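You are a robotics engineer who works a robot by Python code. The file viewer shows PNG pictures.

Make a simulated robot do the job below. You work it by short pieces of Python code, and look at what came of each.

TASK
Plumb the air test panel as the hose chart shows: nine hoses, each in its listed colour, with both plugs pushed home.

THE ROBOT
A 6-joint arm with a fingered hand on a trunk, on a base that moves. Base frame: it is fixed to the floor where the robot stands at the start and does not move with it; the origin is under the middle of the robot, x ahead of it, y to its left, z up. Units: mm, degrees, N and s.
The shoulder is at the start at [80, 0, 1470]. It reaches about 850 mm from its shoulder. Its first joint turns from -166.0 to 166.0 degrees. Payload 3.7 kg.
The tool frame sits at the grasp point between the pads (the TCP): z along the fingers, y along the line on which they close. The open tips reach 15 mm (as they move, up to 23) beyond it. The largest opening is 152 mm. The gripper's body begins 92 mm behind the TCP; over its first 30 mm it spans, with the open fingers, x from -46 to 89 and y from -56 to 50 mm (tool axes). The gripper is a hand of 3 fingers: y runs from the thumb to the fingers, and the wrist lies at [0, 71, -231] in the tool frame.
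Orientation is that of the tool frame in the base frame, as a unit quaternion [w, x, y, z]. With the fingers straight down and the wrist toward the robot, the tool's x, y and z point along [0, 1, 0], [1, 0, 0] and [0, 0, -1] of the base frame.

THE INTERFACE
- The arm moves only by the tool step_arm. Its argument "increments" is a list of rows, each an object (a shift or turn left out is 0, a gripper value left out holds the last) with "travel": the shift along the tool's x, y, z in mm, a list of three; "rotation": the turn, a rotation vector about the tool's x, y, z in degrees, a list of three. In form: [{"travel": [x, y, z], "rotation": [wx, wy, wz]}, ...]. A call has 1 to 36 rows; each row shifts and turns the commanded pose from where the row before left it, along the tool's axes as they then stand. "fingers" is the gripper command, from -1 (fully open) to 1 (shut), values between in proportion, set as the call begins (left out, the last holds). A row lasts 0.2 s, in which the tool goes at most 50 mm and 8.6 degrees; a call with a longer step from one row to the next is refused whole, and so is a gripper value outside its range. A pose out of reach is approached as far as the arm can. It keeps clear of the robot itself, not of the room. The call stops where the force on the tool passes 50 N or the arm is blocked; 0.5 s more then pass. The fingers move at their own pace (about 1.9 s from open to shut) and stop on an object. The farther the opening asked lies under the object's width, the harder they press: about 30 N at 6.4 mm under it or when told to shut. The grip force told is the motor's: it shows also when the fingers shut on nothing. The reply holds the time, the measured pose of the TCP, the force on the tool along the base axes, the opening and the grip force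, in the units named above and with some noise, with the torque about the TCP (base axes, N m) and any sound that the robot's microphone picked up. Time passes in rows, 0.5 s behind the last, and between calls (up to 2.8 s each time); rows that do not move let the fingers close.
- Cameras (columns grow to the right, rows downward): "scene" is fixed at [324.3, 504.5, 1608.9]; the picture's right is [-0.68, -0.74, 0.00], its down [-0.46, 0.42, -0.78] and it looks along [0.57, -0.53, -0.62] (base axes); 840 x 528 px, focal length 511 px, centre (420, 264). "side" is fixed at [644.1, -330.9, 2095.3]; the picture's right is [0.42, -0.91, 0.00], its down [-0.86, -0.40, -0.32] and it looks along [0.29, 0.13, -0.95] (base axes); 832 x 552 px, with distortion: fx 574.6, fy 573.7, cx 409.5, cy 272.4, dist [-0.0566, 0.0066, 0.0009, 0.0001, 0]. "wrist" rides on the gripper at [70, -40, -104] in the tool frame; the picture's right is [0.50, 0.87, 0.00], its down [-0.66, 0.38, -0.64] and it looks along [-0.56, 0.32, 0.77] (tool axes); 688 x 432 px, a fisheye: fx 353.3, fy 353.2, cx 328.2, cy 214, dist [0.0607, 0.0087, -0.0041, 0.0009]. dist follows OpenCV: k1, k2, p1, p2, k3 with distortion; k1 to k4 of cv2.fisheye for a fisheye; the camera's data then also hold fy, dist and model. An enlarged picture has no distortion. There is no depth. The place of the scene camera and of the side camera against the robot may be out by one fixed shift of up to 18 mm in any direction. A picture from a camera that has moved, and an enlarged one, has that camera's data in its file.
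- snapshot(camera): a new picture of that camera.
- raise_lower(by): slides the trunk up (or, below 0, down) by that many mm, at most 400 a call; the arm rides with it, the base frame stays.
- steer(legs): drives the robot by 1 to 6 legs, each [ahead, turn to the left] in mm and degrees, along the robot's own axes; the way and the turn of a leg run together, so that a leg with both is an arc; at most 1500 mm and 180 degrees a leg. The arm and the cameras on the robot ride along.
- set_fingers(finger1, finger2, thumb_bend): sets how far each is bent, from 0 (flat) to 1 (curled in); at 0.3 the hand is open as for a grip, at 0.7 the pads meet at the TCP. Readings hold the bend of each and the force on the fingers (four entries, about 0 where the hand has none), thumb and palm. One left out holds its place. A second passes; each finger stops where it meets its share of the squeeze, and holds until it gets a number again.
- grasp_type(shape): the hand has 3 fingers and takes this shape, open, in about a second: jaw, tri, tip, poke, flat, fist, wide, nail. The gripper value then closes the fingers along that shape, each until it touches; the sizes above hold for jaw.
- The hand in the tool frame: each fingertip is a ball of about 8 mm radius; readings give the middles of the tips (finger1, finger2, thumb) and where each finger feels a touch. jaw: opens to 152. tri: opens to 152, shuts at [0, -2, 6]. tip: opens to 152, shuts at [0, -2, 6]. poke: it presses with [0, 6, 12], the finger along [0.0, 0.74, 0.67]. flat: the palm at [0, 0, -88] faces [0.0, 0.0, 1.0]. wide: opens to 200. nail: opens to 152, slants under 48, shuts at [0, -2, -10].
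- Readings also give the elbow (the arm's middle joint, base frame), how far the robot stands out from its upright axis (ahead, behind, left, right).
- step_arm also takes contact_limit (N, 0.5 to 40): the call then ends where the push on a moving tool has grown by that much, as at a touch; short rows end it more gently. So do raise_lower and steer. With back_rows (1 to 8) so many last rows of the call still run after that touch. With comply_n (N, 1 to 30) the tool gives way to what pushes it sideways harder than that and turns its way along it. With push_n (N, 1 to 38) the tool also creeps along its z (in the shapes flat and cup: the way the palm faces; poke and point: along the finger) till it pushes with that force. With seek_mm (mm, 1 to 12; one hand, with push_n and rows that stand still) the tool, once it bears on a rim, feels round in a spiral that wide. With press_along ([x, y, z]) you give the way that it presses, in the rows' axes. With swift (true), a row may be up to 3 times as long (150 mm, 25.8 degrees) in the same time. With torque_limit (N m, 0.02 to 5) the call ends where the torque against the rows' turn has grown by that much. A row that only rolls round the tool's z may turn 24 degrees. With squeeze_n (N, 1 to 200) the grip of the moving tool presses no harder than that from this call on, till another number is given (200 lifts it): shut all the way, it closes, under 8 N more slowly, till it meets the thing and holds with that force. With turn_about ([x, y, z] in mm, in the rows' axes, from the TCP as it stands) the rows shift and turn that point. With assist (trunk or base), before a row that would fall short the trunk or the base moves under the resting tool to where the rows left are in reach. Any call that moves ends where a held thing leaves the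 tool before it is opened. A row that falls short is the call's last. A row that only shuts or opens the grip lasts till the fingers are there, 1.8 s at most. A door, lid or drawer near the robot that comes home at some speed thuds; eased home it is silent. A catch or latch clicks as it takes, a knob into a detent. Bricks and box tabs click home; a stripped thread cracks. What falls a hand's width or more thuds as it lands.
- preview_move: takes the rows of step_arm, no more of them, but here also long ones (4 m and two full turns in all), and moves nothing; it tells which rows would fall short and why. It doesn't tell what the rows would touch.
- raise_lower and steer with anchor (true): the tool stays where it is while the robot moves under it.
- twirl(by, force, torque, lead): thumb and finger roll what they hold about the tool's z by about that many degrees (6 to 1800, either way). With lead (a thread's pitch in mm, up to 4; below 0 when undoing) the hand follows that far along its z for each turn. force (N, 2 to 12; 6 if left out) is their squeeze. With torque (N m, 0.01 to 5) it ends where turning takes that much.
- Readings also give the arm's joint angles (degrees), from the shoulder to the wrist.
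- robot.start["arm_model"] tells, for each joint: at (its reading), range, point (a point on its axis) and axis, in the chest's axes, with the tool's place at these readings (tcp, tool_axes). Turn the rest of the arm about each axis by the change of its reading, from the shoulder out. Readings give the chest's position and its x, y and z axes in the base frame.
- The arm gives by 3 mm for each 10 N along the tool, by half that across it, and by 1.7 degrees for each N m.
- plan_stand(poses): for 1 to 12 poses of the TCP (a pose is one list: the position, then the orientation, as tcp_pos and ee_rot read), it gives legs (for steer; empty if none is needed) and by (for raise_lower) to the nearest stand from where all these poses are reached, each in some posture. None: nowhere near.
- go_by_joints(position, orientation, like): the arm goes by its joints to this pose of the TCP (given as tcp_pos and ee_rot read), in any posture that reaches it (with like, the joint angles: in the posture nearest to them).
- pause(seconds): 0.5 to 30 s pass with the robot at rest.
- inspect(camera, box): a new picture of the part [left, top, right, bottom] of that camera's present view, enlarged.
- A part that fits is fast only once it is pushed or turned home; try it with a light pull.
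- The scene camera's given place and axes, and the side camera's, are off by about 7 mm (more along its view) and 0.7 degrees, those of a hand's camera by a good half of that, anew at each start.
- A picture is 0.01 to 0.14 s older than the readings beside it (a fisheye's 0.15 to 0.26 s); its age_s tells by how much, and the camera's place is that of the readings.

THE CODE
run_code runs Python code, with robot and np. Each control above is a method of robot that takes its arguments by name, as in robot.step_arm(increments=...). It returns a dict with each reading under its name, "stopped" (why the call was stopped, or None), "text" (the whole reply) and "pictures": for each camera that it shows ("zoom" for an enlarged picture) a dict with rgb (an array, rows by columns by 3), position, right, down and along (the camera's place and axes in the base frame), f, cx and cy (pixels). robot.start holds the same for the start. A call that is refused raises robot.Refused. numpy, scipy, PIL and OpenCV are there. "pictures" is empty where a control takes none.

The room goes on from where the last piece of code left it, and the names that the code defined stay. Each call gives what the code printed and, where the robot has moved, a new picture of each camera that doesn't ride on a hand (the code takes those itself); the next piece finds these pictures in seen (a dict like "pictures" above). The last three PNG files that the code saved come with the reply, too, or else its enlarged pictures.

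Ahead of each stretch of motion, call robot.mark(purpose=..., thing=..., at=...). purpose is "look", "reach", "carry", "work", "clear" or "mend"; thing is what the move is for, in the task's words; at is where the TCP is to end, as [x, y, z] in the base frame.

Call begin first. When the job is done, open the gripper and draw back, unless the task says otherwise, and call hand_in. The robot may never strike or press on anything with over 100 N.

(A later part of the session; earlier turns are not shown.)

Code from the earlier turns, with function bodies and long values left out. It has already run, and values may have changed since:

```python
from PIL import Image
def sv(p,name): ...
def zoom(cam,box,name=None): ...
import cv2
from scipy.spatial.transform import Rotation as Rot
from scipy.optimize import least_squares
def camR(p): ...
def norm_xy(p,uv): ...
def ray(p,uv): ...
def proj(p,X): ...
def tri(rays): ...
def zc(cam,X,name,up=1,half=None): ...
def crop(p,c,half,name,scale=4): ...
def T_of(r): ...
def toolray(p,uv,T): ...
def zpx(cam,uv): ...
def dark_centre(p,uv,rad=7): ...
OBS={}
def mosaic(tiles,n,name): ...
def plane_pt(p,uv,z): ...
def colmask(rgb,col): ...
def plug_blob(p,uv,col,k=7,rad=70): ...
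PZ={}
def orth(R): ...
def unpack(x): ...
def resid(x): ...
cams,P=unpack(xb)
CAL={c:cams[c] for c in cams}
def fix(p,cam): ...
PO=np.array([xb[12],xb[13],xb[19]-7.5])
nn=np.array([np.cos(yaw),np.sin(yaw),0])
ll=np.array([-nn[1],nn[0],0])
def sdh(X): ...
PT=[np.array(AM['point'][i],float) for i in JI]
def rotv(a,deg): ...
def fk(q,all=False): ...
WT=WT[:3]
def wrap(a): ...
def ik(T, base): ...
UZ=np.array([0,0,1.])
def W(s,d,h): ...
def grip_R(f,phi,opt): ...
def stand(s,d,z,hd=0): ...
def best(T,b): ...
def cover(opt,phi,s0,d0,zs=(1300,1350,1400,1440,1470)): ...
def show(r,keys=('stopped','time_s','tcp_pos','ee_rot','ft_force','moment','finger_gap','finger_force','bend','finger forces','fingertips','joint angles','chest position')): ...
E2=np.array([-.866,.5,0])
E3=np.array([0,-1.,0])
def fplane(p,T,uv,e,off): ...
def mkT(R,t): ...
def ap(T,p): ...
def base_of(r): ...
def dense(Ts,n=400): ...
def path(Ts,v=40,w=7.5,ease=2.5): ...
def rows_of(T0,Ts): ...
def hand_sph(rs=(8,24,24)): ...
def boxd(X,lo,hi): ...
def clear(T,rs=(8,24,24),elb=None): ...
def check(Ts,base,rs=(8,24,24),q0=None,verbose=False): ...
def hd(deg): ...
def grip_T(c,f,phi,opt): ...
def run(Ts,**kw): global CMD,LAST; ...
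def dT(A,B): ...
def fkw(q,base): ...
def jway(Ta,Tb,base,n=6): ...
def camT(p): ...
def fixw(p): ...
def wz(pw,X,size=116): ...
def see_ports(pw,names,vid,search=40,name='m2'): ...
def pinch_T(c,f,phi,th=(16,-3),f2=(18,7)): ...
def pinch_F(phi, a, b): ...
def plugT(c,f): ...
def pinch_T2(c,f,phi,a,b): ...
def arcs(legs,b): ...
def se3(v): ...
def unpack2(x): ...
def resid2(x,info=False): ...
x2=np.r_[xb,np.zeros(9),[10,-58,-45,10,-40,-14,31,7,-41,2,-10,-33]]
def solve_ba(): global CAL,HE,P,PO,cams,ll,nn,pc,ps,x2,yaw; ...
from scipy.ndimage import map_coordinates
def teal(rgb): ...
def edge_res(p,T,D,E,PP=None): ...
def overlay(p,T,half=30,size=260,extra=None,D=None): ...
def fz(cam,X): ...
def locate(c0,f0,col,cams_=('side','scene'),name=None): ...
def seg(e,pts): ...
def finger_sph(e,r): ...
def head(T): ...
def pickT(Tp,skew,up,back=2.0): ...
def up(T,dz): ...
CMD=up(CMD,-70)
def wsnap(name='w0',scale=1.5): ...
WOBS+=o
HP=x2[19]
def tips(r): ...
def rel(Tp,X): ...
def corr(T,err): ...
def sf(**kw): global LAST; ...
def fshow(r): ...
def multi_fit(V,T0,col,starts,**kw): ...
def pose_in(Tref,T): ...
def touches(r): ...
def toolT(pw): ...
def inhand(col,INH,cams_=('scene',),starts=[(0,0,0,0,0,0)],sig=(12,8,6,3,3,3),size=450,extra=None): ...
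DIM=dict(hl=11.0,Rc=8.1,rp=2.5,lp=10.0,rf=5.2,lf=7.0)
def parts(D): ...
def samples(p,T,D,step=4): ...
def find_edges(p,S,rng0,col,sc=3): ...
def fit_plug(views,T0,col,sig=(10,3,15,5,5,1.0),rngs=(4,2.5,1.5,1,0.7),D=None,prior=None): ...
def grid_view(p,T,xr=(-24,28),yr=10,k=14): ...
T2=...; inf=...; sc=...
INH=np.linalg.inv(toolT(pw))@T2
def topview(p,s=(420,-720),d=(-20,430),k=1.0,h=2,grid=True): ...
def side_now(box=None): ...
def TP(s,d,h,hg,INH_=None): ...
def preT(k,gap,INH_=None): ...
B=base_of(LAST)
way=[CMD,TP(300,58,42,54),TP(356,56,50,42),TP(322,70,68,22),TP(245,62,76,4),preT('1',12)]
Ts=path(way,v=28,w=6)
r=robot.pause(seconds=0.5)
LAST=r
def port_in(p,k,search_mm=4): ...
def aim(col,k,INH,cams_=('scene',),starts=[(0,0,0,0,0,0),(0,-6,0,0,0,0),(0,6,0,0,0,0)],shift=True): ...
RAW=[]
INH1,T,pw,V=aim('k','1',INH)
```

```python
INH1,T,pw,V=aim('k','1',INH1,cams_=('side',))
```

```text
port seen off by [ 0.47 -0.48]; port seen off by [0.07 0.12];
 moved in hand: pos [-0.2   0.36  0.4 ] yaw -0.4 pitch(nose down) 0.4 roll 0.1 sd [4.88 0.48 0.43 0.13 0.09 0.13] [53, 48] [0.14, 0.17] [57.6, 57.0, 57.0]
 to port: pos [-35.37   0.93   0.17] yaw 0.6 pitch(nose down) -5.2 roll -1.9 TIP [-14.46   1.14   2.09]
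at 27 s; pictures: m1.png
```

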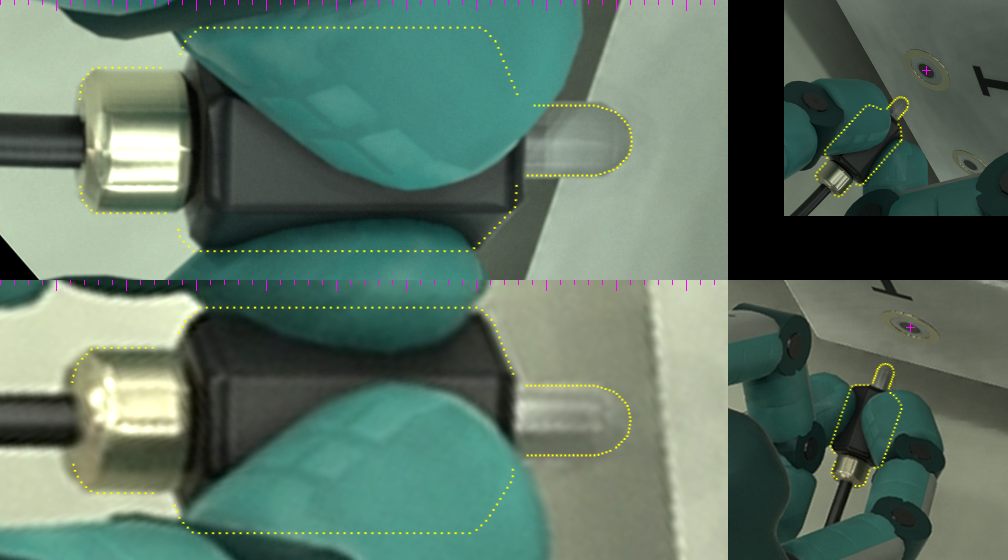

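```python
def to_port(k,T,gap,ang=1.0):
    # commanded pose that brings the plug (now at T) square, tip 'gap' before the port
    f=T[:3,0]; ax=np.cross(f,nn); Rr=Rot.from_rotvec(ang*ax/max(np.linalg.norm(ax),1e-9)*np.arcsin(min(1,np.linalg.norm(ax)))).as_matrix()
    tip=ap(T,[21,0,0]); goal=P[k]-gap*nn
    M=mkT(Rr,goal-Rr@tip); return M@CMD
robot.mark(purpose='carry',thing='black hose, first plug into valve 1',at=[float(a) for a in preT('1',-10,INH1)[:3,3]])
Tg=to_port('1',T,3)
r=run(path([CMD,Tg],v=5,w=2.5,ease=1.5)); fshow(r); print(dT(CMD,T_of(r)))
INH2,T,pw,V=aim('k','1',INH1,cams_=('side',))
```

```text
stopped=None | ft_force=[-0.6, 0.2, 0.0] | finger_force=20.4 | bend=[1.0, 0.69, 0.68] | finger forces=[0.1, 20.8, 0.1, 0.0, 20.4, 0.1] | fingertips=[[-18.2, -10.7, -47.7], [-10.5, 5.9, 4.8], [0.0, -11.1, 5.3]]
  tip distance 20.0 ['touch: [-, [-10.0, 0.9, 10.0], [-3.5, -9.0, 10.8]]']
(array([-0.72, -0.62, -0.32]), array([ 0.11, -0.21,  0.34]))
 port seen off by [ 0.06 -0.8 ]; port seen off by [0.15 0.13];
 moved in hand: pos [0.16 0.1  0.87] yaw -0.3 pitch(nose down) -0.2 roll -0.7 sd [4.8  0.46 0.42 0.14 0.09 0.12] [53, 48] [0.12, 0.08] [60.0, 59.1, 58.4]
 to port: pos [-23.56  -0.5   -0.16] yaw -0.1 pitch(nose down) -0.4 roll -2.8 TIP [-2.56 -0.54 -0.01]
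at 28 s; pictures: scene, side, m1.png
```

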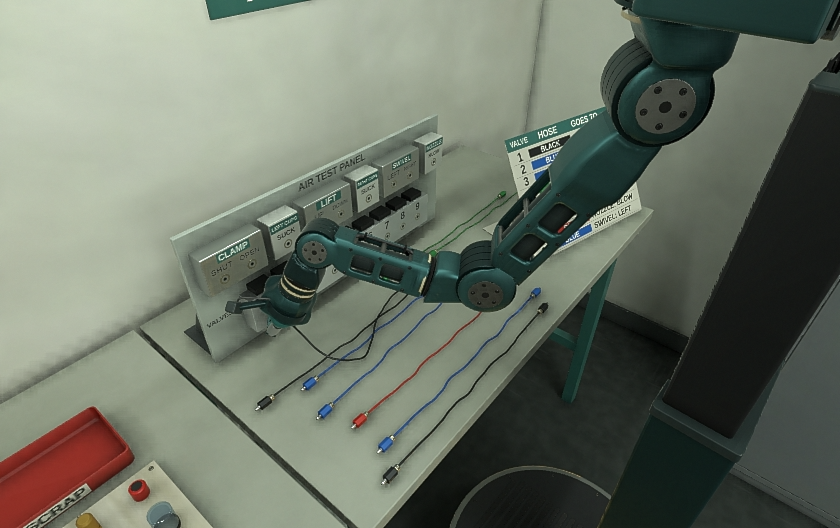

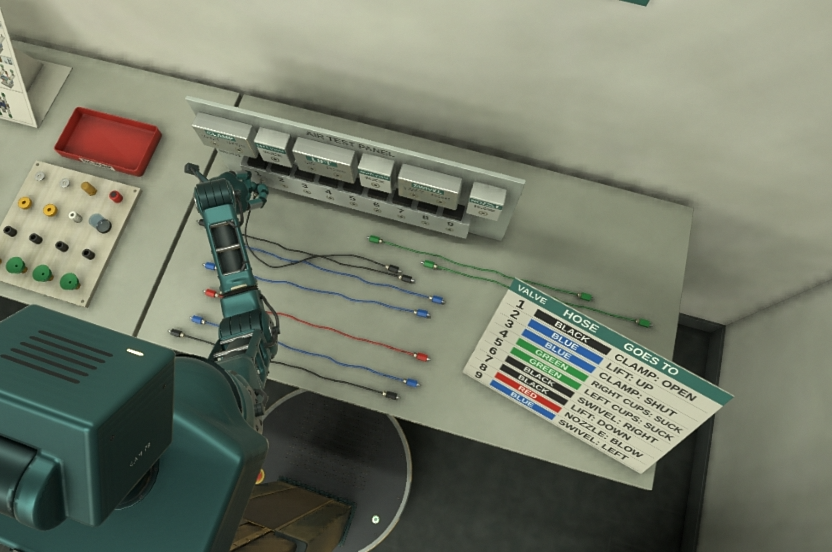

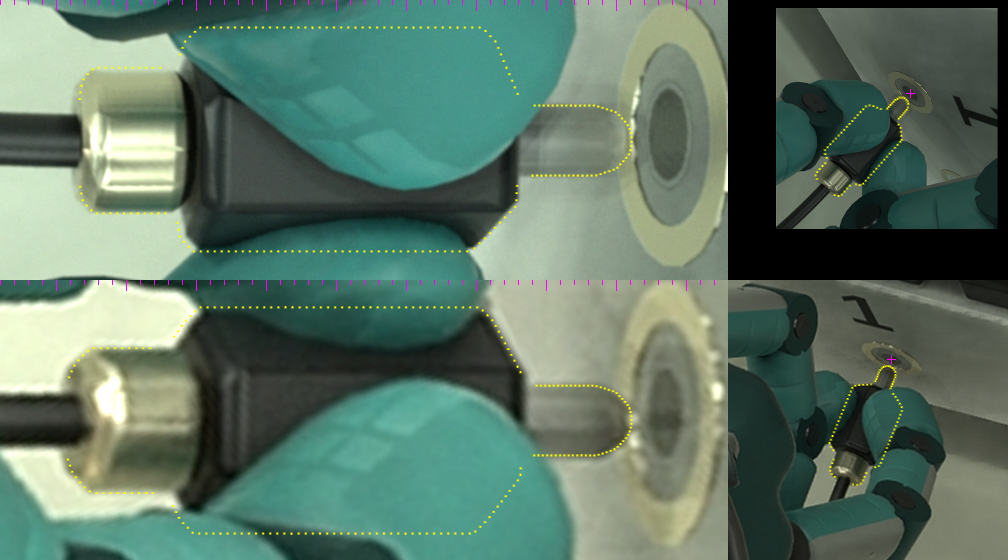

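```python
def shift(T,v): T=T.copy(); T[:3,3]+=v; return T
def rshow(r):
    f=np.array(r['ft_force']); print('stop:',(r['stopped'] or '')[:60],'| F(n,l,z)',np.array([f@nn,f@ll,f[2]]),'| grip',r['finger forces'][1],r['finger forces'][4],'| tips',r['fingertips'][1:],'|',[l for l in r['text'].split('\n') if l.startswith(('touch','sound','hear','mic','mean')) or 'click' in l])
robot.mark(purpose='work',thing='push black plug home in valve 1',at=[float(a) for a in preT('1',-10,INH2)[:3,3]])
Tg=to_port('1',T,1); T_before=T_of(LAST)
Ts=[Tg]+[shift(Tg,nn*a) for a in np.arange(2,19,2.)]
r=run(Ts,contact_limit=15); rshow(r); print(r['text']); print('went',(T_of(r)[:3,3]-T_before[:3,3])@nn)
INH3,T,pw,V=aim('k','1',INH2,cams_=('side',),shift=False)
```

```text
stop:  | F(n,l,z) [-11.45   1.15   1.1 ] | grip 19.9 22.8 | tips [[-10.5, 5.9, 4.8], [-0.1, -10.6, 4.0]] | ['touch: [-, [-10.1, 1.8, 8.7], [-2.9, -8.5, 10.4]]', 'heard: snap']
time_s: 30.1
tcp_pos: [1036.5, 222.4, 937.5]
ee_rot: [0.147, 0.876, 0.326, 0.323]
ft_force: [-11.5, -0.5, 1.1]
moment: [0.02, 0.16, 0.02]
finger_gap: 40.0
finger_force: 21.6
shape: fingers
bend: [1.0, 0.68, 0.69]
finger forces: [0.1, 19.9, 0.2, 0.0, 22.8, 0.0]
fingertips: [[-18.2, -10.7, -47.7], [-10.5, 5.9, 4.8], [-0.1, -10.6, 4.0]]
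touch: [-, [-10.1, 1.8, 8.7], [-2.9, -8.5, 10.4]]
joint angles: [-33.7, 26.6, 0.0, 78.0, 12.7, -78.4, 78.8]
elbow: [716.9, 13.8, 1111.6]
joints allow a turn about the tool's z of: [70.0, -270.0]
trunk travel left (down, up): [-761.0, 79.0]
robot x, y, heading: [494.4, -113.0, 5.7]
stands out: [585.0, 268.0, 394.0, 304.0]
chest position: [493.5, -110.3, 1400.4]
chest axes: [[0.9951, 0.0994, 0.0018], [-0.0994, 0.9951, -0.0003], [-0.0018, 0.0001, 1.0]]
heard: snap
went 11.853307906023543
 port seen off by [1.3  5.49]; port seen off by [-5.17  0.95];
 moved in hand: pos [-0.03  0.25 -0.46] yaw 2.9 pitch(nose down) -6.7 roll 7.4 sd [4.87 0.83 0.63 0.17 0.15 0.21] [33, 28] [0.13, 0.18] [30.4, 29.3, 22.4]
 to port: pos [-11.9    0.83   0.23] yaw 3.3 pitch(nose down) -5.7 roll 4.7 TIP [8.96 2.02 2.33]
at 30 s; pictures: scene, side, m1.png
```

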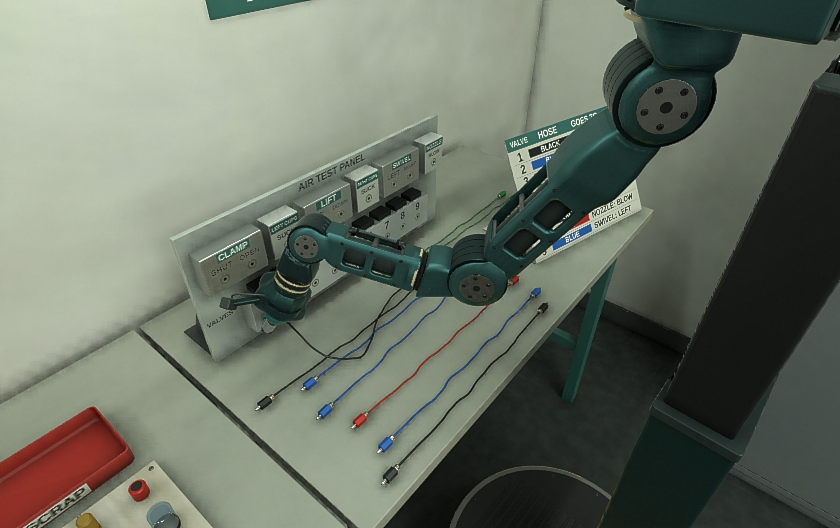

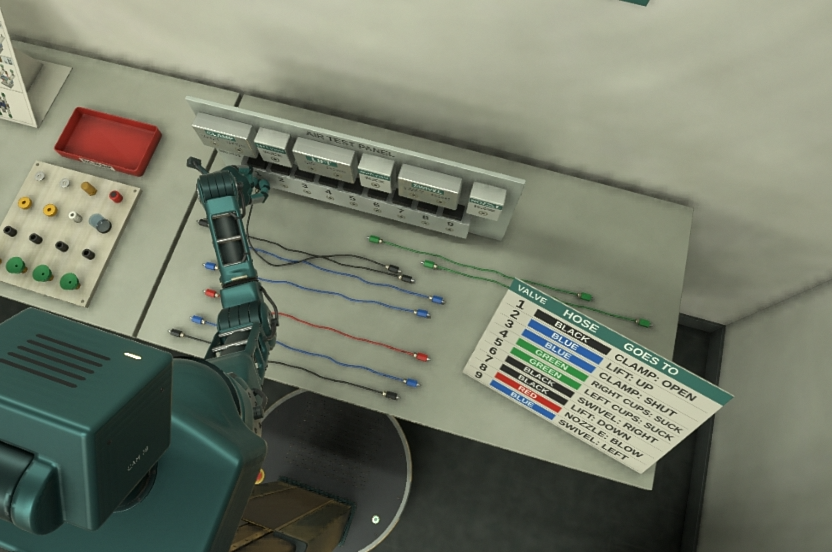

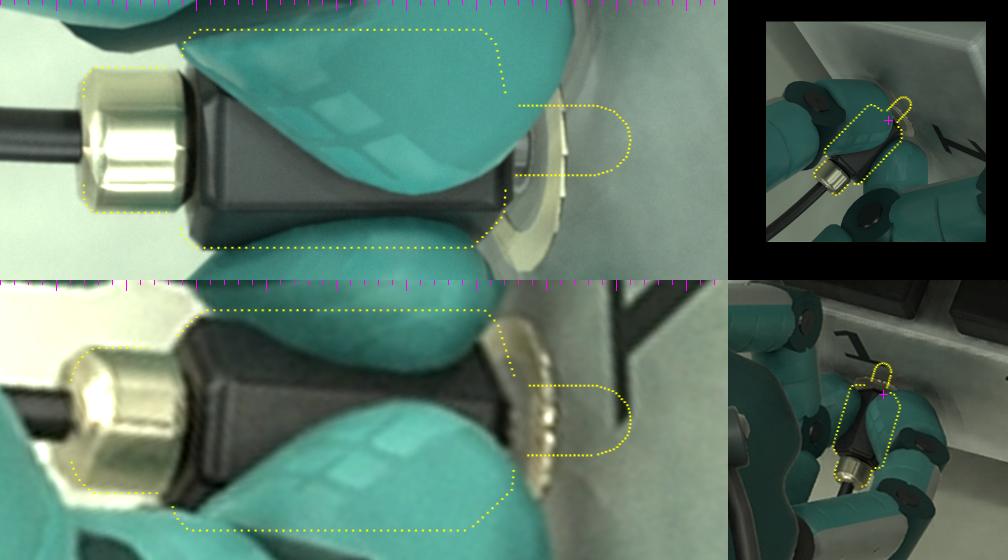

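```python
T_in=T_of(LAST); C_in=CMD.copy(); lag=(CMD[:3,3]-T_in[:3,3])@nn; print('command ahead by',lag)
robot.mark(purpose='work',thing='light pull on black plug in valve 1',at=[float(a) for a in T_in[:3,3]])
Ts=[shift(C_in,-nn*a) for a in(3,7,10.5,13,13,13)]
r=run(Ts); rshow(r); print('moved',(T_of(r)[:3,3]-T_in[:3,3])@nn)
```

```text
command ahead by 8.601743588531267
stop:  | F(n,l,z) [ 7.98  1.38 -2.2 ] | grip 19.5 21.0 | tips [[-10.2, 5.9, 6.1], [-0.6, -11.1, 4.8]] | ['mean force: [6.37, 2.91, -1.86]', 'touch: [-, [-10.2, 0.8, 10.7], [-4.1, -9.0, 11.1]]']
moved -0.8070341107671946
at 31 s; pictures: scene, side
```

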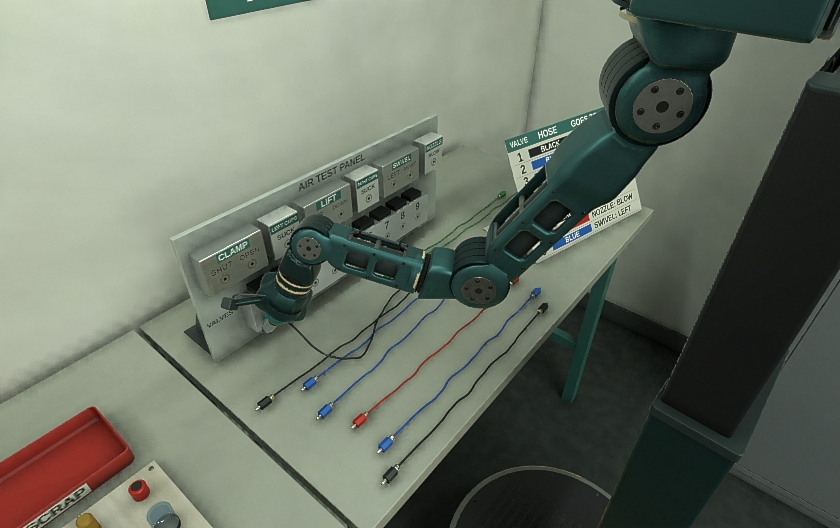

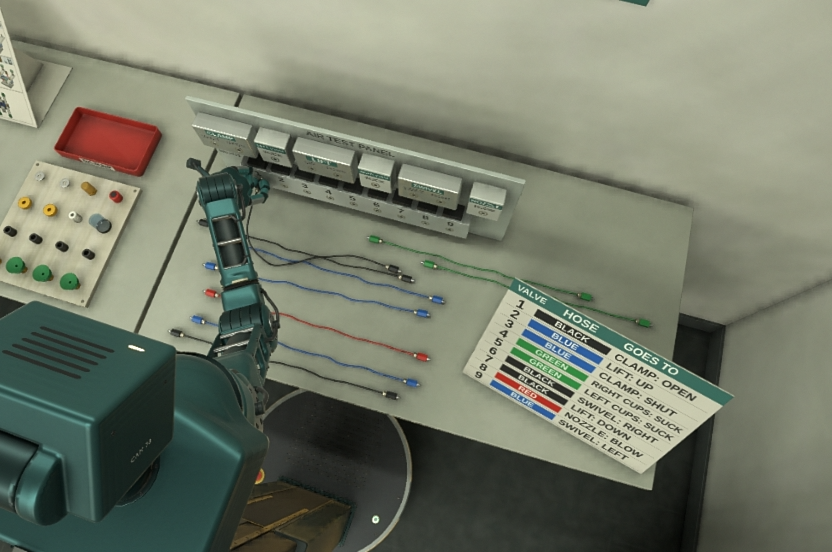

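```python
robot.mark(purpose='clear',thing='black plug in valve 1',at=[float(a) for a in T_in[:3,3]-40*nn+30*UZ])
r=sf(finger2=0.67,thumb_bend=0.58); rshow(r)
pw=wsnap(None); Th_=plugT(P['1']-11*nn,nn)
V=[fixw(wz(pw,P['1']-10*nn,130)),fz('side',P['1']-10*nn)]
T,inf=fit_plug(V,Th_,'k',sig=(20,3,3,3,2,2),rngs=(2.5,1.5,1,.7)); print(pose_in(plugT(P['1'],nn),T))
mosaic([grid_view(p,T) for p in V],2,'m2')
Image.fromarray(topview(side_now([220,190,480,340]),s=(280,-260),d=(0,230),k=2.0)).save('m1.png')
```

```text
stop:  | F(n,l,z) [ 0.1  -0.72 -0.1 ] | grip 0.6 0.0 | tips [[-13.1, 7.0, 6.8], [0.4, -26.4, 1.0]] | ['mean force: [1.65, 0.27, -0.15]', 'touch: [-, [-11.1, 0.5, 8.9], -]']
pos [-11.99  -0.46  -0.  ] yaw -1.1 pitch(nose down) -3.2 roll 7.1
at 33 s; pictures: scene, side, m2.png, m1.png
```

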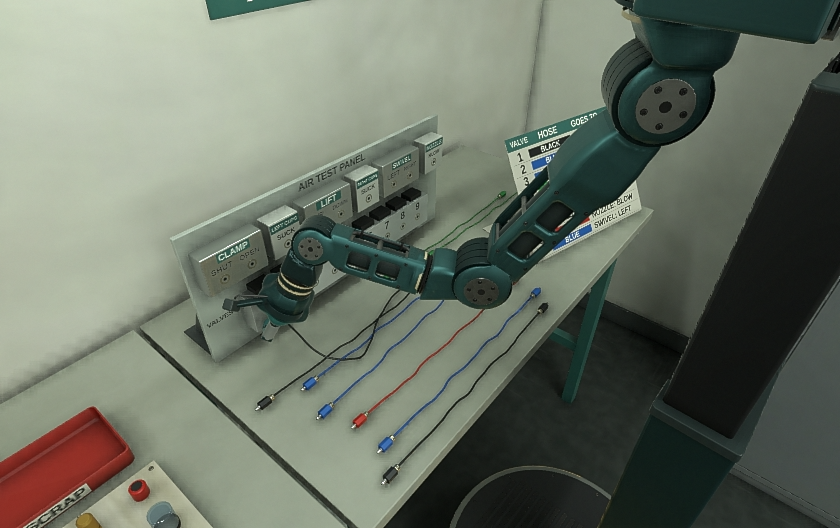

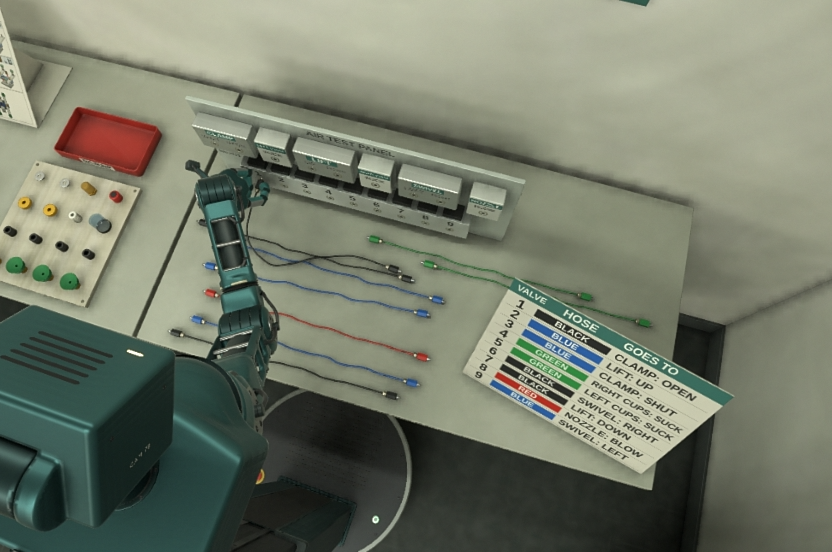

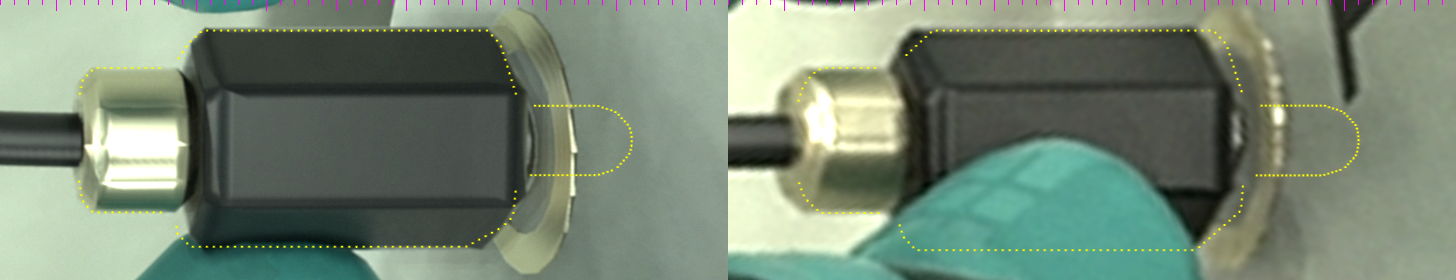

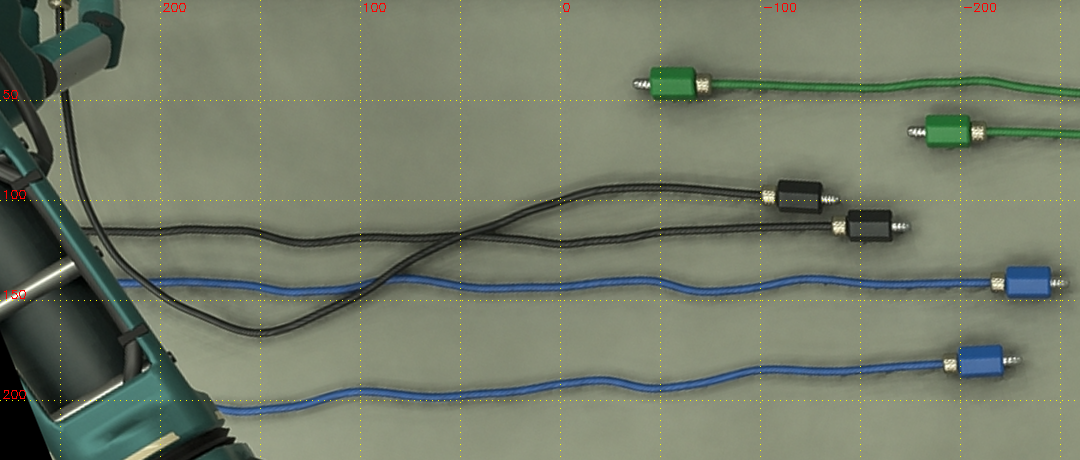

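```python
THc=np.array([0,-15.5,4.8]); F2c=E2*14+UZ*4.8
def symF(phi): return pinch_F(phi,E3*15+UZ*4.8,E2*15+UZ*4.8)
print('first grip relative to sym48:',pose_in(symF(48),INH2))
OPEN_T=np.array([[-12.6,7.1,6.0],[0.3,-26,0.8]])
def pickT(c,hg,phi,back=3.0,h=2.0,ot=None,f0=None):
    # hand at heading hg; the open tips straddle the plug centre c, the lower tip h above its axis
    ot=OPEN_T if ot is None else ot
    R=plugT(np.zeros(3),hd(hg))[:3,:3]@symF(phi)[:3,:3].T
    f=hd(hg) if f0 is None else f0; l=np.cross(UZ,f)
    t=ot@R.T; cl=symF(phi)[:3,3]@R.T
    pos=np.array(c,float)-l*((t@l).mean()+0.7)-f*(cl@f*.5+(t@f).mean()*.5+back)
    pos[2]=c[2]+h-t[:,2].min()
    return mkT(R,pos)
def low_parts(T,rs=(-1,14.5,26),zmax=9):
    S,N=hand_sph(rs); X=ap(T,S[:,:3]); return [(n,np.round(sdh(x)[:2]).tolist(),round(x[2]-PO[2]-r,1)) for n,x,r in zip(N,X,S[:,3]) if x[2]-PO[2]-r<zmax]
Tp,t1=locate(W(-119,98,7),hd(-93),'k'); mosaic(t1,2,'m1')
B=base_of(LAST)
for phi in(40,46):
  for dd in(0,14):
    for hg in(-93,-85,-78):
        T=pickT(Tp[:3,3]+dd*nn,hg,phi,f0=Tp[:3,0]); c=clear(T,(-1,14.5,26)); r=ik(T,B)
        print(phi,dd,hg,min((v,k) for k,v in c.items() if k!='table'),r[0][0].round(0) if r else None,rel(mkT(Tp[:3,:3],Tp[:3,3]+dd*nn),ap(T,OPEN_T)).round(1).tolist())
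print(low_parts(pickT(Tp[:3,3]+14*nn,-85,42,f0=Tp[:3,0])))
```

```text
first grip relative to sym48: pos [ 1.42  1.95 -5.66] yaw 1.1 pitch(nose down) -6.7 roll 6.9
plug at [-120.13  100.01    7.52] heading -92.0 moved [ 2.52 -0.05  0.98  1.23 -1.95  0.02] [102, 25] [0.19, 0.25]
40 0 -93 ((14.0, 'cam'), 'manif') [ -9.   9.  88. -21. -66. 150.] [[-0.9, -18.2, 2.8], [-7.8, 17.0, 1.8]]
40 0 -85 ((19.0, 'cam'), 'manif') [ -8.   7.  92. -16. -64. 140.] [[1.1, -17.6, 2.8], [-10.6, 16.4, 1.8]]
40 0 -78 ((24.4, 'cam'), 'manif') [ -6.   4.  94. -10. -63. 131.] [[2.9, -16.7, 2.7], [-12.9, 15.5, 1.9]]
40 14 -93 ((1.1, 'cam'), 'manif') [ -9.  12.  85. -21. -65. 150.] [[-0.9, -18.2, 2.8], [-7.8, 17.0, 1.8]]
40 14 -85 ((5.8, 'cam'), 'manif') [ -7.   9.  88. -16. -63. 140.] [[1.1, -17.6, 2.8], [-10.6, 16.4, 1.8]]
40 14 -78 ((11.0, 'cam'), 'manif') [ -6.   7.  92. -10. -62. 131.] [[2.9, -16.7, 2.7], [-12.9, 15.5, 1.9]]
46 0 -93 ((12.2, 'cam'), 'manif') [-12.  10.  84. -29. -65. 154.] [[-0.9, -18.2, 3.1], [-7.8, 17.0, 1.3]]
46 0 -85 ((19.1, 'cam'), 'manif') [-11.   7.  89. -24. -62. 144.] [[1.2, -17.6, 3.0], [-10.5, 16.3, 1.3]]
46 0 -78 ((26.1, 'cam'), 'manif') [-10.   4.  92. -19. -60. 135.] [[2.9, -16.7, 3.0], [-12.8, 15.5, 1.3]]
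46 14 -93 ((-1.4, 'cam'), 'manif') [-12.  13.  80. -29. -64. 154.] [[-0.9, -18.2, 3.1], [-7.8, 17.0, 1.3]]
46 14 -85 ((5.4, 'cam'), 'manif') [-11.   9.  85. -24. -62. 144.] [[1.2, -17.6, 3.0], [-10.5, 16.3, 1.3]]
46 14 -78 ((12.3, 'cam'), 'manif') [ -9.   6.  89. -19. -59. 135.] [[2.9, -16.7, 3.0], [-12.8, 15.5, 1.3]]
[('f2', [-121.0, 104.0], np.float64(1.6)), ('f2', [-114.0, 112.0], np.float64(2.8)), ('f2', [-107.0, 120.0], np.float64(4.0)), ('f2', [-107.0, 120.0], np.float64(4.0)), ('th', [-110.0, 70.0], np.float64(1.7)), ('th', [-101.0, 62.0], np.float64(2.9)), ('th', [-93.0, 54.0], np.float64(4.0)), ('th', [-93.0, 54.0], np.float64(4.0))]
at 33 s; pictures: m1.png
```

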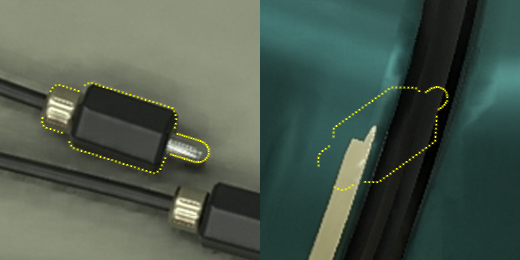

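```python
def arm_spheres(r=None):
    r=r or LAST; T=T_of(r); S,N=hand_sph((-1,13,18)); X=list(ap(T,S[:,:3])); rad=list(S[:,3]); w=ap(T,WT); e=np.array(r['elbow']); b=base_of(r); sh=np.array([b[0],b[1],b[3]])+rotv(UZ,b[2])@PT[1]
    for t in np.linspace(0,1,8): X+=[w+(e-w)*t,e+(sh-e)*t]; rad+=[45,58]; N=N+['fore','up']
    for dz in(60,150,240): X.append(sh+dz*UZ-rotv(UZ,b[2])@[60,0,0]); rad.append(150); N=N+['chest']
    return np.array(X),np.array(rad),N
def visible(cam,Xp,skip=()):
    X,rad,N=arm_spheres(); o=CAL[cam][1]; d=np.array(Xp)-o; L=np.linalg.norm(d); d/=L; t=np.clip((X-o)@d,0,L)
    g=np.linalg.norm(X-o-np.outer(t,d),axis=1)-rad; g=np.array([a for a,n in zip(g,N) if n not in skip]); return g.min()
def locate(c0,f0,col,pw=None,free=False,starts=[(0,0,0,0,0,0)],minvis=4):
    cs=[c for c in('side','scene') if visible(c,c0)>minvis]; V=[fz(c,c0) for c in cs]
    if pw is not None: V=[fixw(wz(pw,c0,140))]+V
    T,inf,sc=multi_fit(V,plugT([c0[0],c0[1],HP-.6],f0),col,starts,sig=(20,3,15,5,5,.6 if not free else 3))
    print('plug at',sdh(T[:3,3]),'heading',round(head(T),1),'roll,pitch',inf['x'][:2],cs,inf['n'],inf['med'])
    return T,[overlay(p,T,size=300) for p in V]
Tp,t1=locate(W(-119,98,7),hd(-93),'k')
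OPEN_T=np.array(LAST['fingertips'][1:]); PHI=44
Tg0=pickT(Tp[:3,3]+2.6*nn,-86,PHI,f0=Tp[:3,0]); print(rel(Tp,ap(Tg0,OPEN_T)))
def HT(s,d,h,hg,phi=None): return plugT(W(s,d,h),hd(hg))@np.linalg.inv(symF(phi or PHI))
T0=T_of(LAST); ERR=T0[:3,3]-CMD[:3,3]; print(ERR)
way=[CMD,shift(CMD,-32*nn+16*UZ),HT(170,105,125,-15),HT(20,120,115,-60),HT(-100,106,62,-84),up(Tg0,28)]
Ts=path(way); check(Ts,B,(-1,14.5,26))
robot.mark(purpose='reach',thing='black hose, second plug',at=[float(a) for a in Tg0[:3,3]])
r=run(Ts); r=robot.pause(seconds=.5); LAST=r; print(dT(CMD,T_of(r)))
pw=wsnap(); Tp2,t2=locate(Tp[:3,3],Tp[:3,0],'k',pw=pw); mosaic(t1+t2,4,'m1')
```

```text
plug at [-120.17   99.92    6.9 ] heading -92.3 roll,pitch [7.8  1.15] ['side'] [101] [0.07]
[[  0.81 -14.99   4.09]
 [-10.71  19.37  -0.14]]
[-1.83  0.23  0.94]
rows 17 joint margin (np.float64(28.7), 2, array([-38.,  16., 100.,  10., -86.,  87.])) max jump 11.7 {'manif': (14.4, 'f2', 0), 'solen': (15.9, 'f1', 0), 'upper': (19.2, 'cam', 15), 'plate': (50.8, 'f1', 0), 'table': (29.7, 'th', 16)}
(array([-0.15, -0.39, -0.86]), array([0.  , 0.17, 0.18]))
plug at [-124.34  100.96    7.16] heading -80.8 roll,pitch [-12.81  -1.99] [] [66] [0.33]
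at 37 s; pictures: scene, side, w0.png, m1.png
```

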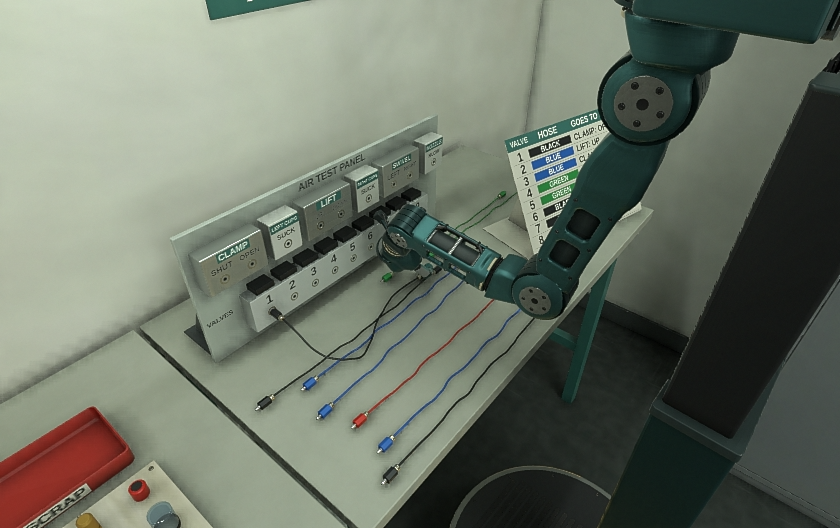

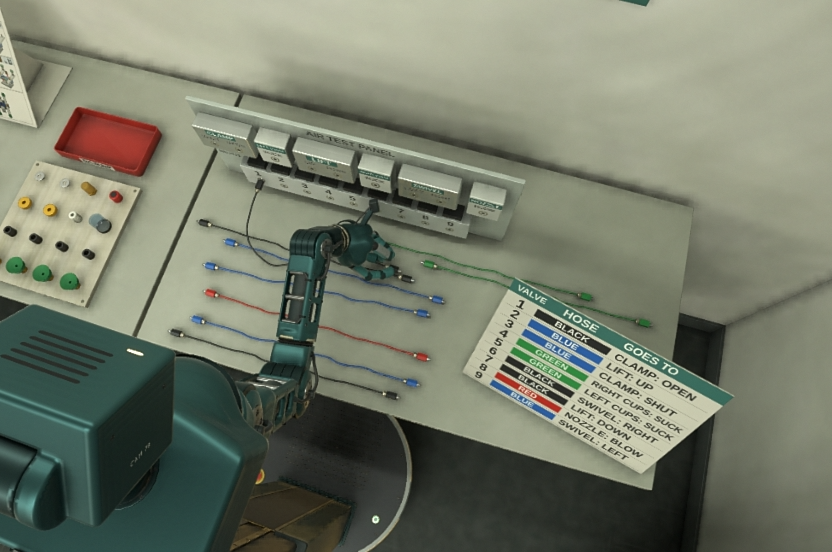

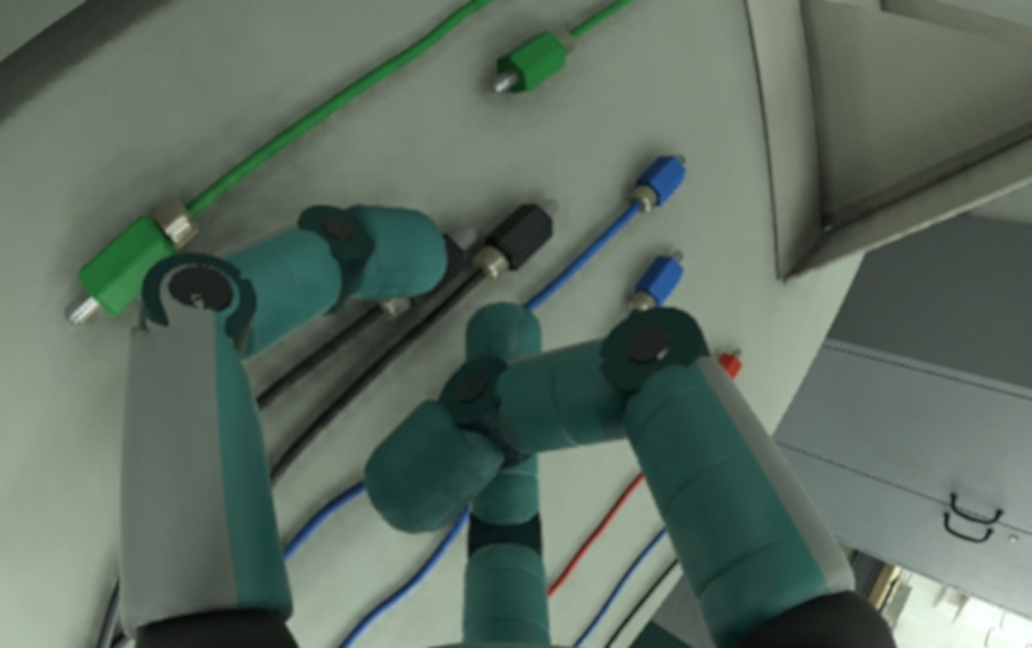

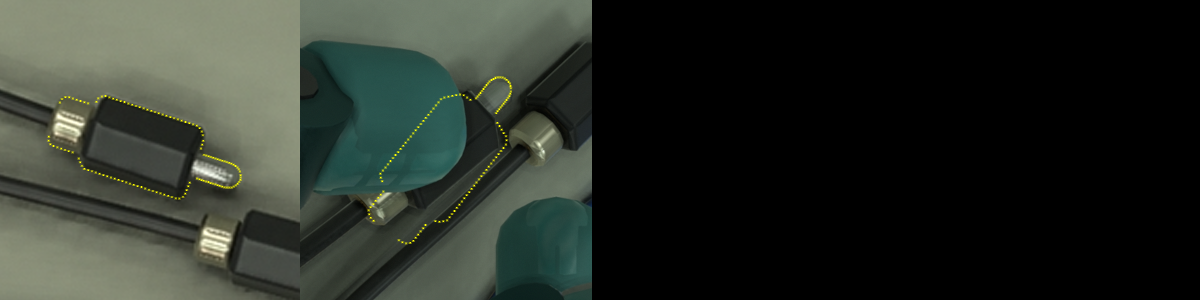

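```python
tl=[]
for k in('g2L','b3R','g1L'):
    Vf=[fix(PZ[k,c][0],c) for c in('side','scene')]
    T,inf=fit_plug(Vf,plugT(P[k],ll if k[-1]=='L' else -ll),k[0],sig=(2,1.5,8,5,5,2))
    OBS[k]={c:norm_xy(p,proj(p,T[:3,3])) for c,p in zip(('side','scene'),Vf)}
    z=wz(pw,P[k],130); T2,inf=fit_plug([fixw(z)],T,k[0],sig=(2,1,2,3,3,3),rngs=(3,2,1,.7)); print(k,inf['x'],inf['n'],inf['med']); tl.append(overlay(fixw(z),T2,size=250))
    WOBS.append((3,camT(z),k,norm_xy(z,proj(fixw(z),T2[:3,3]))))
mosaic(tl,3,'m1')
old=sdh(Tp[:3,3]); hg0=head(Tp)
s=solve_ba(); HP=x2[19]
for a in resid2(x2,True):
    if a[0] in(1,2,3): print(a)
Tp=plugT(W(*old),hd(hg0))
```

```text
g2L [ 4.39  0.36 -0.78 -5.89 -0.43 -3.26] [103] [0.28]
b3R [ 1.08 -1.28 -0.16  5.26  0.04 -1.7 ] [98] [0.12]
g1L [-2.06  0.17 -0.38 -3.66 -2.02 -0.26] [144] [0.09]
cost 44.8 n 217
cams [-0.8  -0.57  0.12 -6.22 -0.66 -6.99 -0.21  0.44 -0.56 -9.92 -0.51 -4.46]
panel [1077.81    3.26    8.04  923.5  1048.79   55.13   -0.27  855.8 ] +- [0.3  0.35 0.11 1.16 1.18 0.07 0.21 1.11]
HE [-0.4  -0.38  0.05 -2.64 -2.69  0.82  0.1   0.64 -3.65] +- [0.09 0.07 0.08 0.81 0.35 0.87 0.7  0.97 0.59]
[[  8.65 -60.77 -40.77]
 [  7.88 -44.59 -10.15]
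 [ 31.61   7.01 -38.34]
 [  0.12  -9.01 -30.48]]
(1, '3', array([ 0.36, -0.31]))
(1, '4', array([ 0.42, -0.26]))
(1, '5', array([ 0.4 , -0.29]))
(1, 'UP', array([0.06, 0.05]))
(1, 'DOWN', array([-0.1 ,  0.18]))
(2, 'b3L', array([ 0.09, -0.11]))
(2, '2', array([-0.43,  0.14]))
(3, 'g2L', array([ 0.04, -0.11]))
(3, 'b3R', array([-0.02,  0.01]))
(3, 'g1L', array([-0.02,  0.17]))
at 37 s; pictures: m1.png
```

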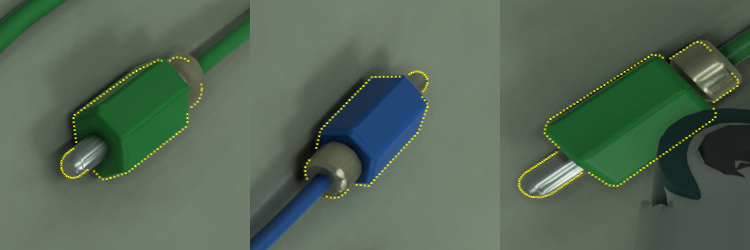

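```python
ZC=858.4
print('first grip relative to sym48 (old fit):',pose_in(symF(48),INH2))
def goalT(Tp,hg,phi,dl=0,back=3.0):
    c=Tp[:3,3].copy(); l=np.cross(UZ,Tp[:3,0]); c=c+dl*l; c[2]=ZC
    return pickT(c,hg,phi,back=back,h=0,f0=Tp[:3,0])
ERR=T_of(LAST)[:3,3]-CMD[:3,3]
Ta=corr(goalT(Tp,-86,PHI,dl=2.4),ERR); Tb=corr(goalT(Tp,-86,PHI,dl=10.5),ERR)
print(rel(Tp,ap(Ta,OPEN_T)),clear(Tb,(-1,14.5,26))['manif'])
Ts=path([CMD,up(Ta,9)],v=9,ease=1.2)+[up(Ta,5.5),up(mkT(Ta[:3,:3],Ta[:3,3]*.6+Tb[:3,3]*.4),3.5),up(mkT(Ta[:3,:3],Ta[:3,3]*.2+Tb[:3,3]*.8),1.5),up(Tb,-1),up(Tb,-3.5)]
r=run(Ts); rshow(r); print(rel(Tp,tips(r))[1:],tips(r)[1:,2]-ZC)
pw=wsnap(None); Tp3,t=locate(Tp[:3,3]+7*Tp[:3,1],Tp[:3,0],'k',pw=pw,starts=[(0,0,0,0,a,0) for a in(-4,0,4)],minvis=-8)
print(rel(Tp3,tips(r))[1:])
mosaic([overlay(fixw(wz(pw,Tp3[:3,3],160)),Tp3,half=38,size=450),overlay(fz('side',Tp3[:3,3]),Tp3,half=45,size=450)],2,'m1')
```

```text
first grip relative to sym48 (old fit): pos [ 1.42  1.95 -5.66] yaw 1.1 pitch(nose down) -6.7 roll 6.9
[[  0.76 -15.42   4.06]
 [-10.75  19.2    4.75]] (8.5, 'cam')
stop:  | F(n,l,z) [-1.99 -0.53  7.  ] | grip 0.1 0.6 | tips [[-10.3, 6.0, 5.6], [0.4, -26.4, 1.0]] | ['touch: [-, -, [-4.6, -30.7, 7.0]]']
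[[ -0.72  -6.65   5.69]
 [-12.72  25.58   4.09]] [2.49 0.89]
plug at [-121.89   89.06    7.3 ] heading -88.0 roll,pitch [5.99 0.65] ['side', 'scene'] [73, 76, 16] [0.52, 0.1, 0.42]
[[ -3.35 -16.72   7.06]
 [-12.88  15.97   1.94]]
at 39 s; pictures: scene, side, m1.png
```

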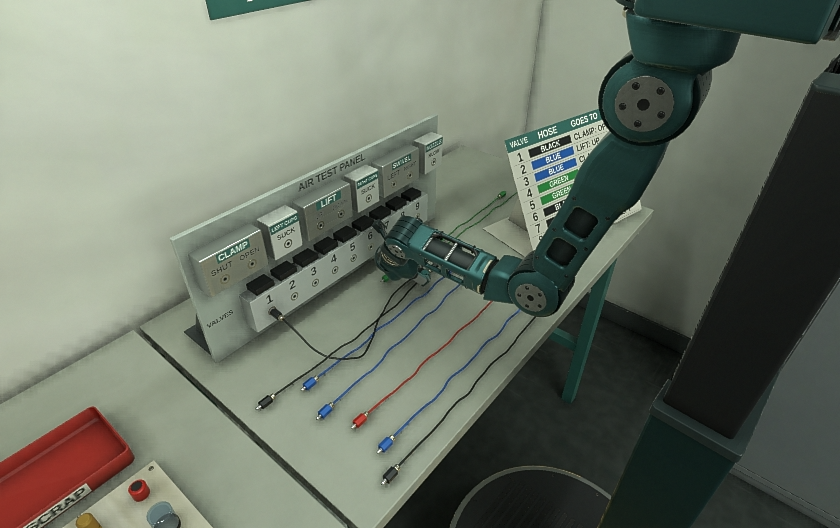

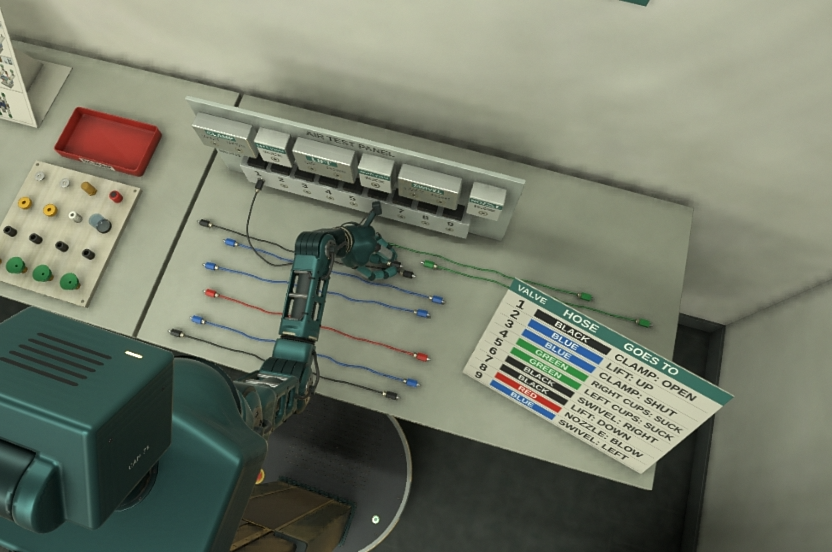

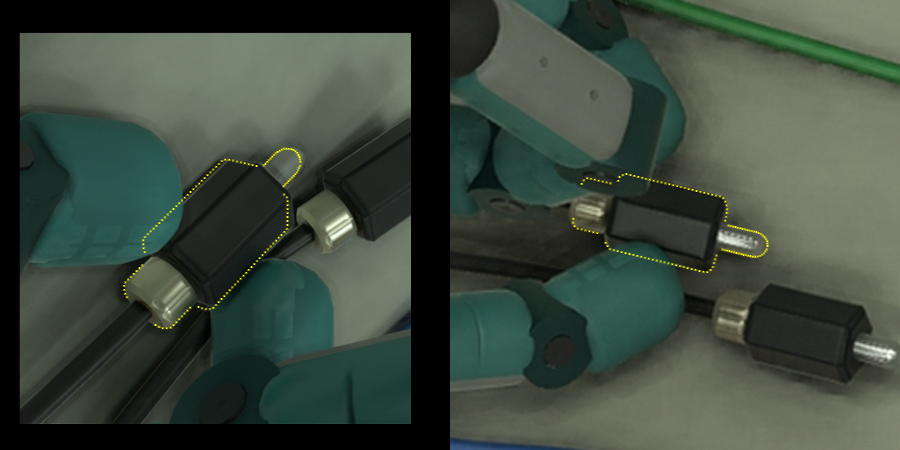

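```python
r=run([shift(CMD,Tp3[:3,0]*3.5+UZ*1.0)])
r=sf(finger2=0.78,thumb_bend=0.66); rshow(r); print(tips(r)[1:,2]-ZC)
NOM=lambda phi:symF(phi)@mkT(np.eye(3),[2,0,-4.5])
INH,T,pw,V=inhand('k',NOM(PHI),cams_=('side',),starts=[(0,0,y,0,0,0) for y in(-10,0,10)],sig=(20,8,10,3,3,3)); print('vs sym',pose_in(symF(PHI),INH),'|',pose_in(plugT(PO,nn),T))
```

```text
stop:  | F(n,l,z) [2.5  1.97 7.2 ] | grip 24.1 22.3 | tips [[-8.8, 4.8, 4.4], [-0.4, -13.6, 4.0]] | ['mean force: [0.51, 1.43, 6.26]', 'touch: [-, [-9.5, 0.7, 7.2], [-4.0, -12.2, 4.8]]']
[3.33 2.48]
in hand: pos [1.57 1.27 3.06] yaw -3.0 pitch(nose down) 4.7 roll -5.6 sd [6.79 0.96 0.65 0.21 0.15 0.28] [41, 35] [0.21, 0.13] [32.2, 26.1, 25.6]
vs sym pos [ 3.57  1.27 -1.44] yaw -3.0 pitch(nose down) 4.7 roll -5.6 | pos [ -92.41 -121.88   12.3 ] yaw -88.9 pitch(nose down) 4.7 roll -5.3
at 41 s; pictures: scene, side, m1.png
```

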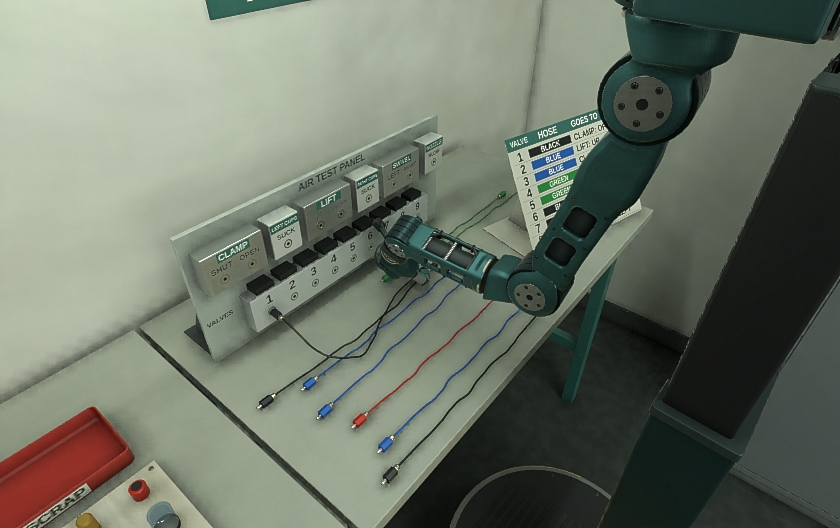

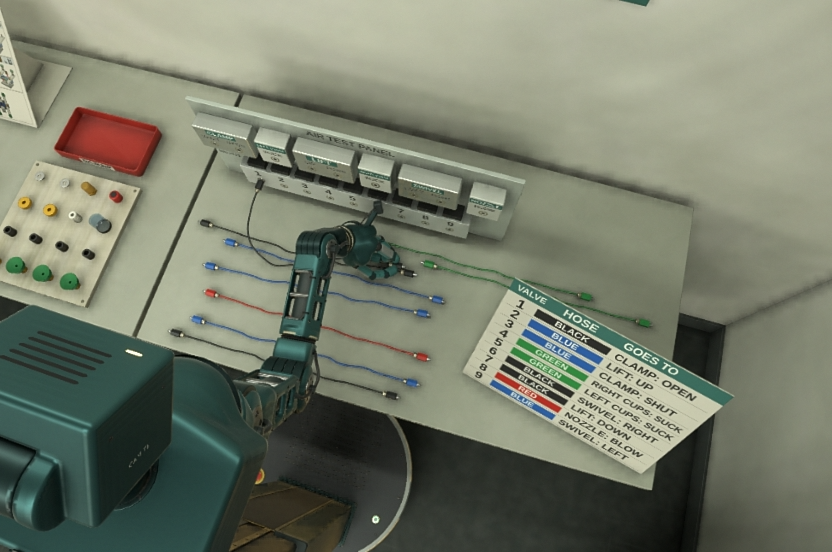

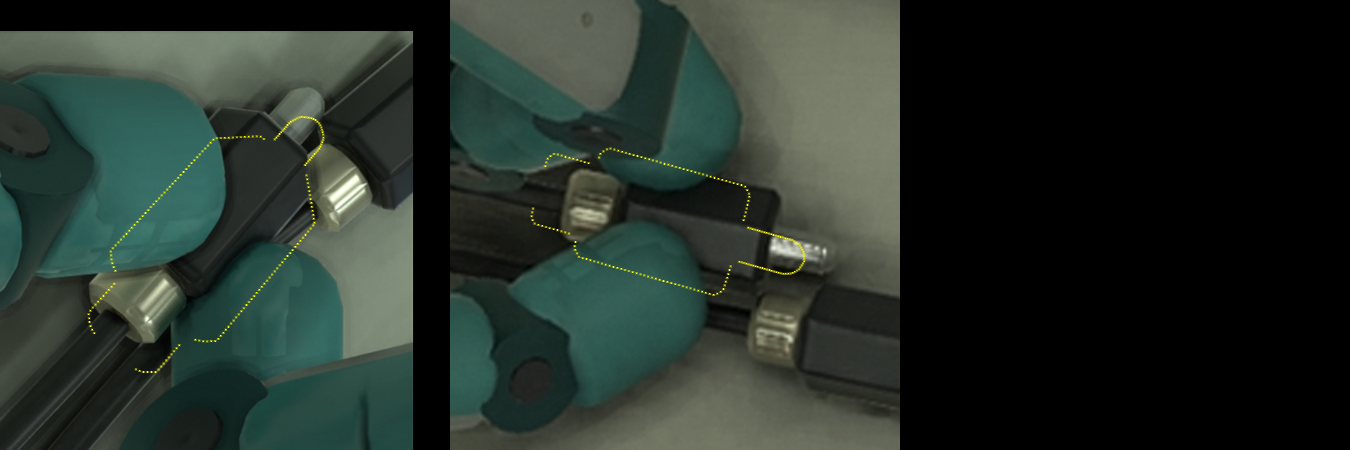

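```python
T0=toolT(pw)@NOM(PHI)
T,inf,sc=multi_fit(V,T0,'k',[(0,0,y,x,0,z) for y in(0,8) for x in(4,7) for z in(-1,2)],sig=(20,8,10,3,3,3),rngs=(2.5,1.5,1,.7,.5)); print(sc)
INH=np.linalg.inv(toolT(pw))@T; print('vs sym',pose_in(symF(PHI),INH),'|',pose_in(plugT(PO,nn),T)); print('touch',rel(INH,touches(LAST)),'tips',rel(INH,LAST['fingertips'][1:]))
mosaic([grid_view(p,T) for p in V],2,'m1')
```

```text
[49.8, 48.1, 45.7, 45.1, 42.7, 41.3, 39.5, 39.2]
vs sym pos [ 7.46  1.72 -5.12] yaw 1.6 pitch(nose down) -2.1 roll -18.7 | pos [ -91.67 -125.72    8.63] yaw -84.3 pitch(nose down) -2.1 roll -18.4
touch [[-6.14 -7.62  0.97]
 [-8.6   5.44  6.06]] tips [[ -6.13 -11.88   3.61]
 [ -7.25   7.56   9.11]]
at 41 s; pictures: m1.png
```

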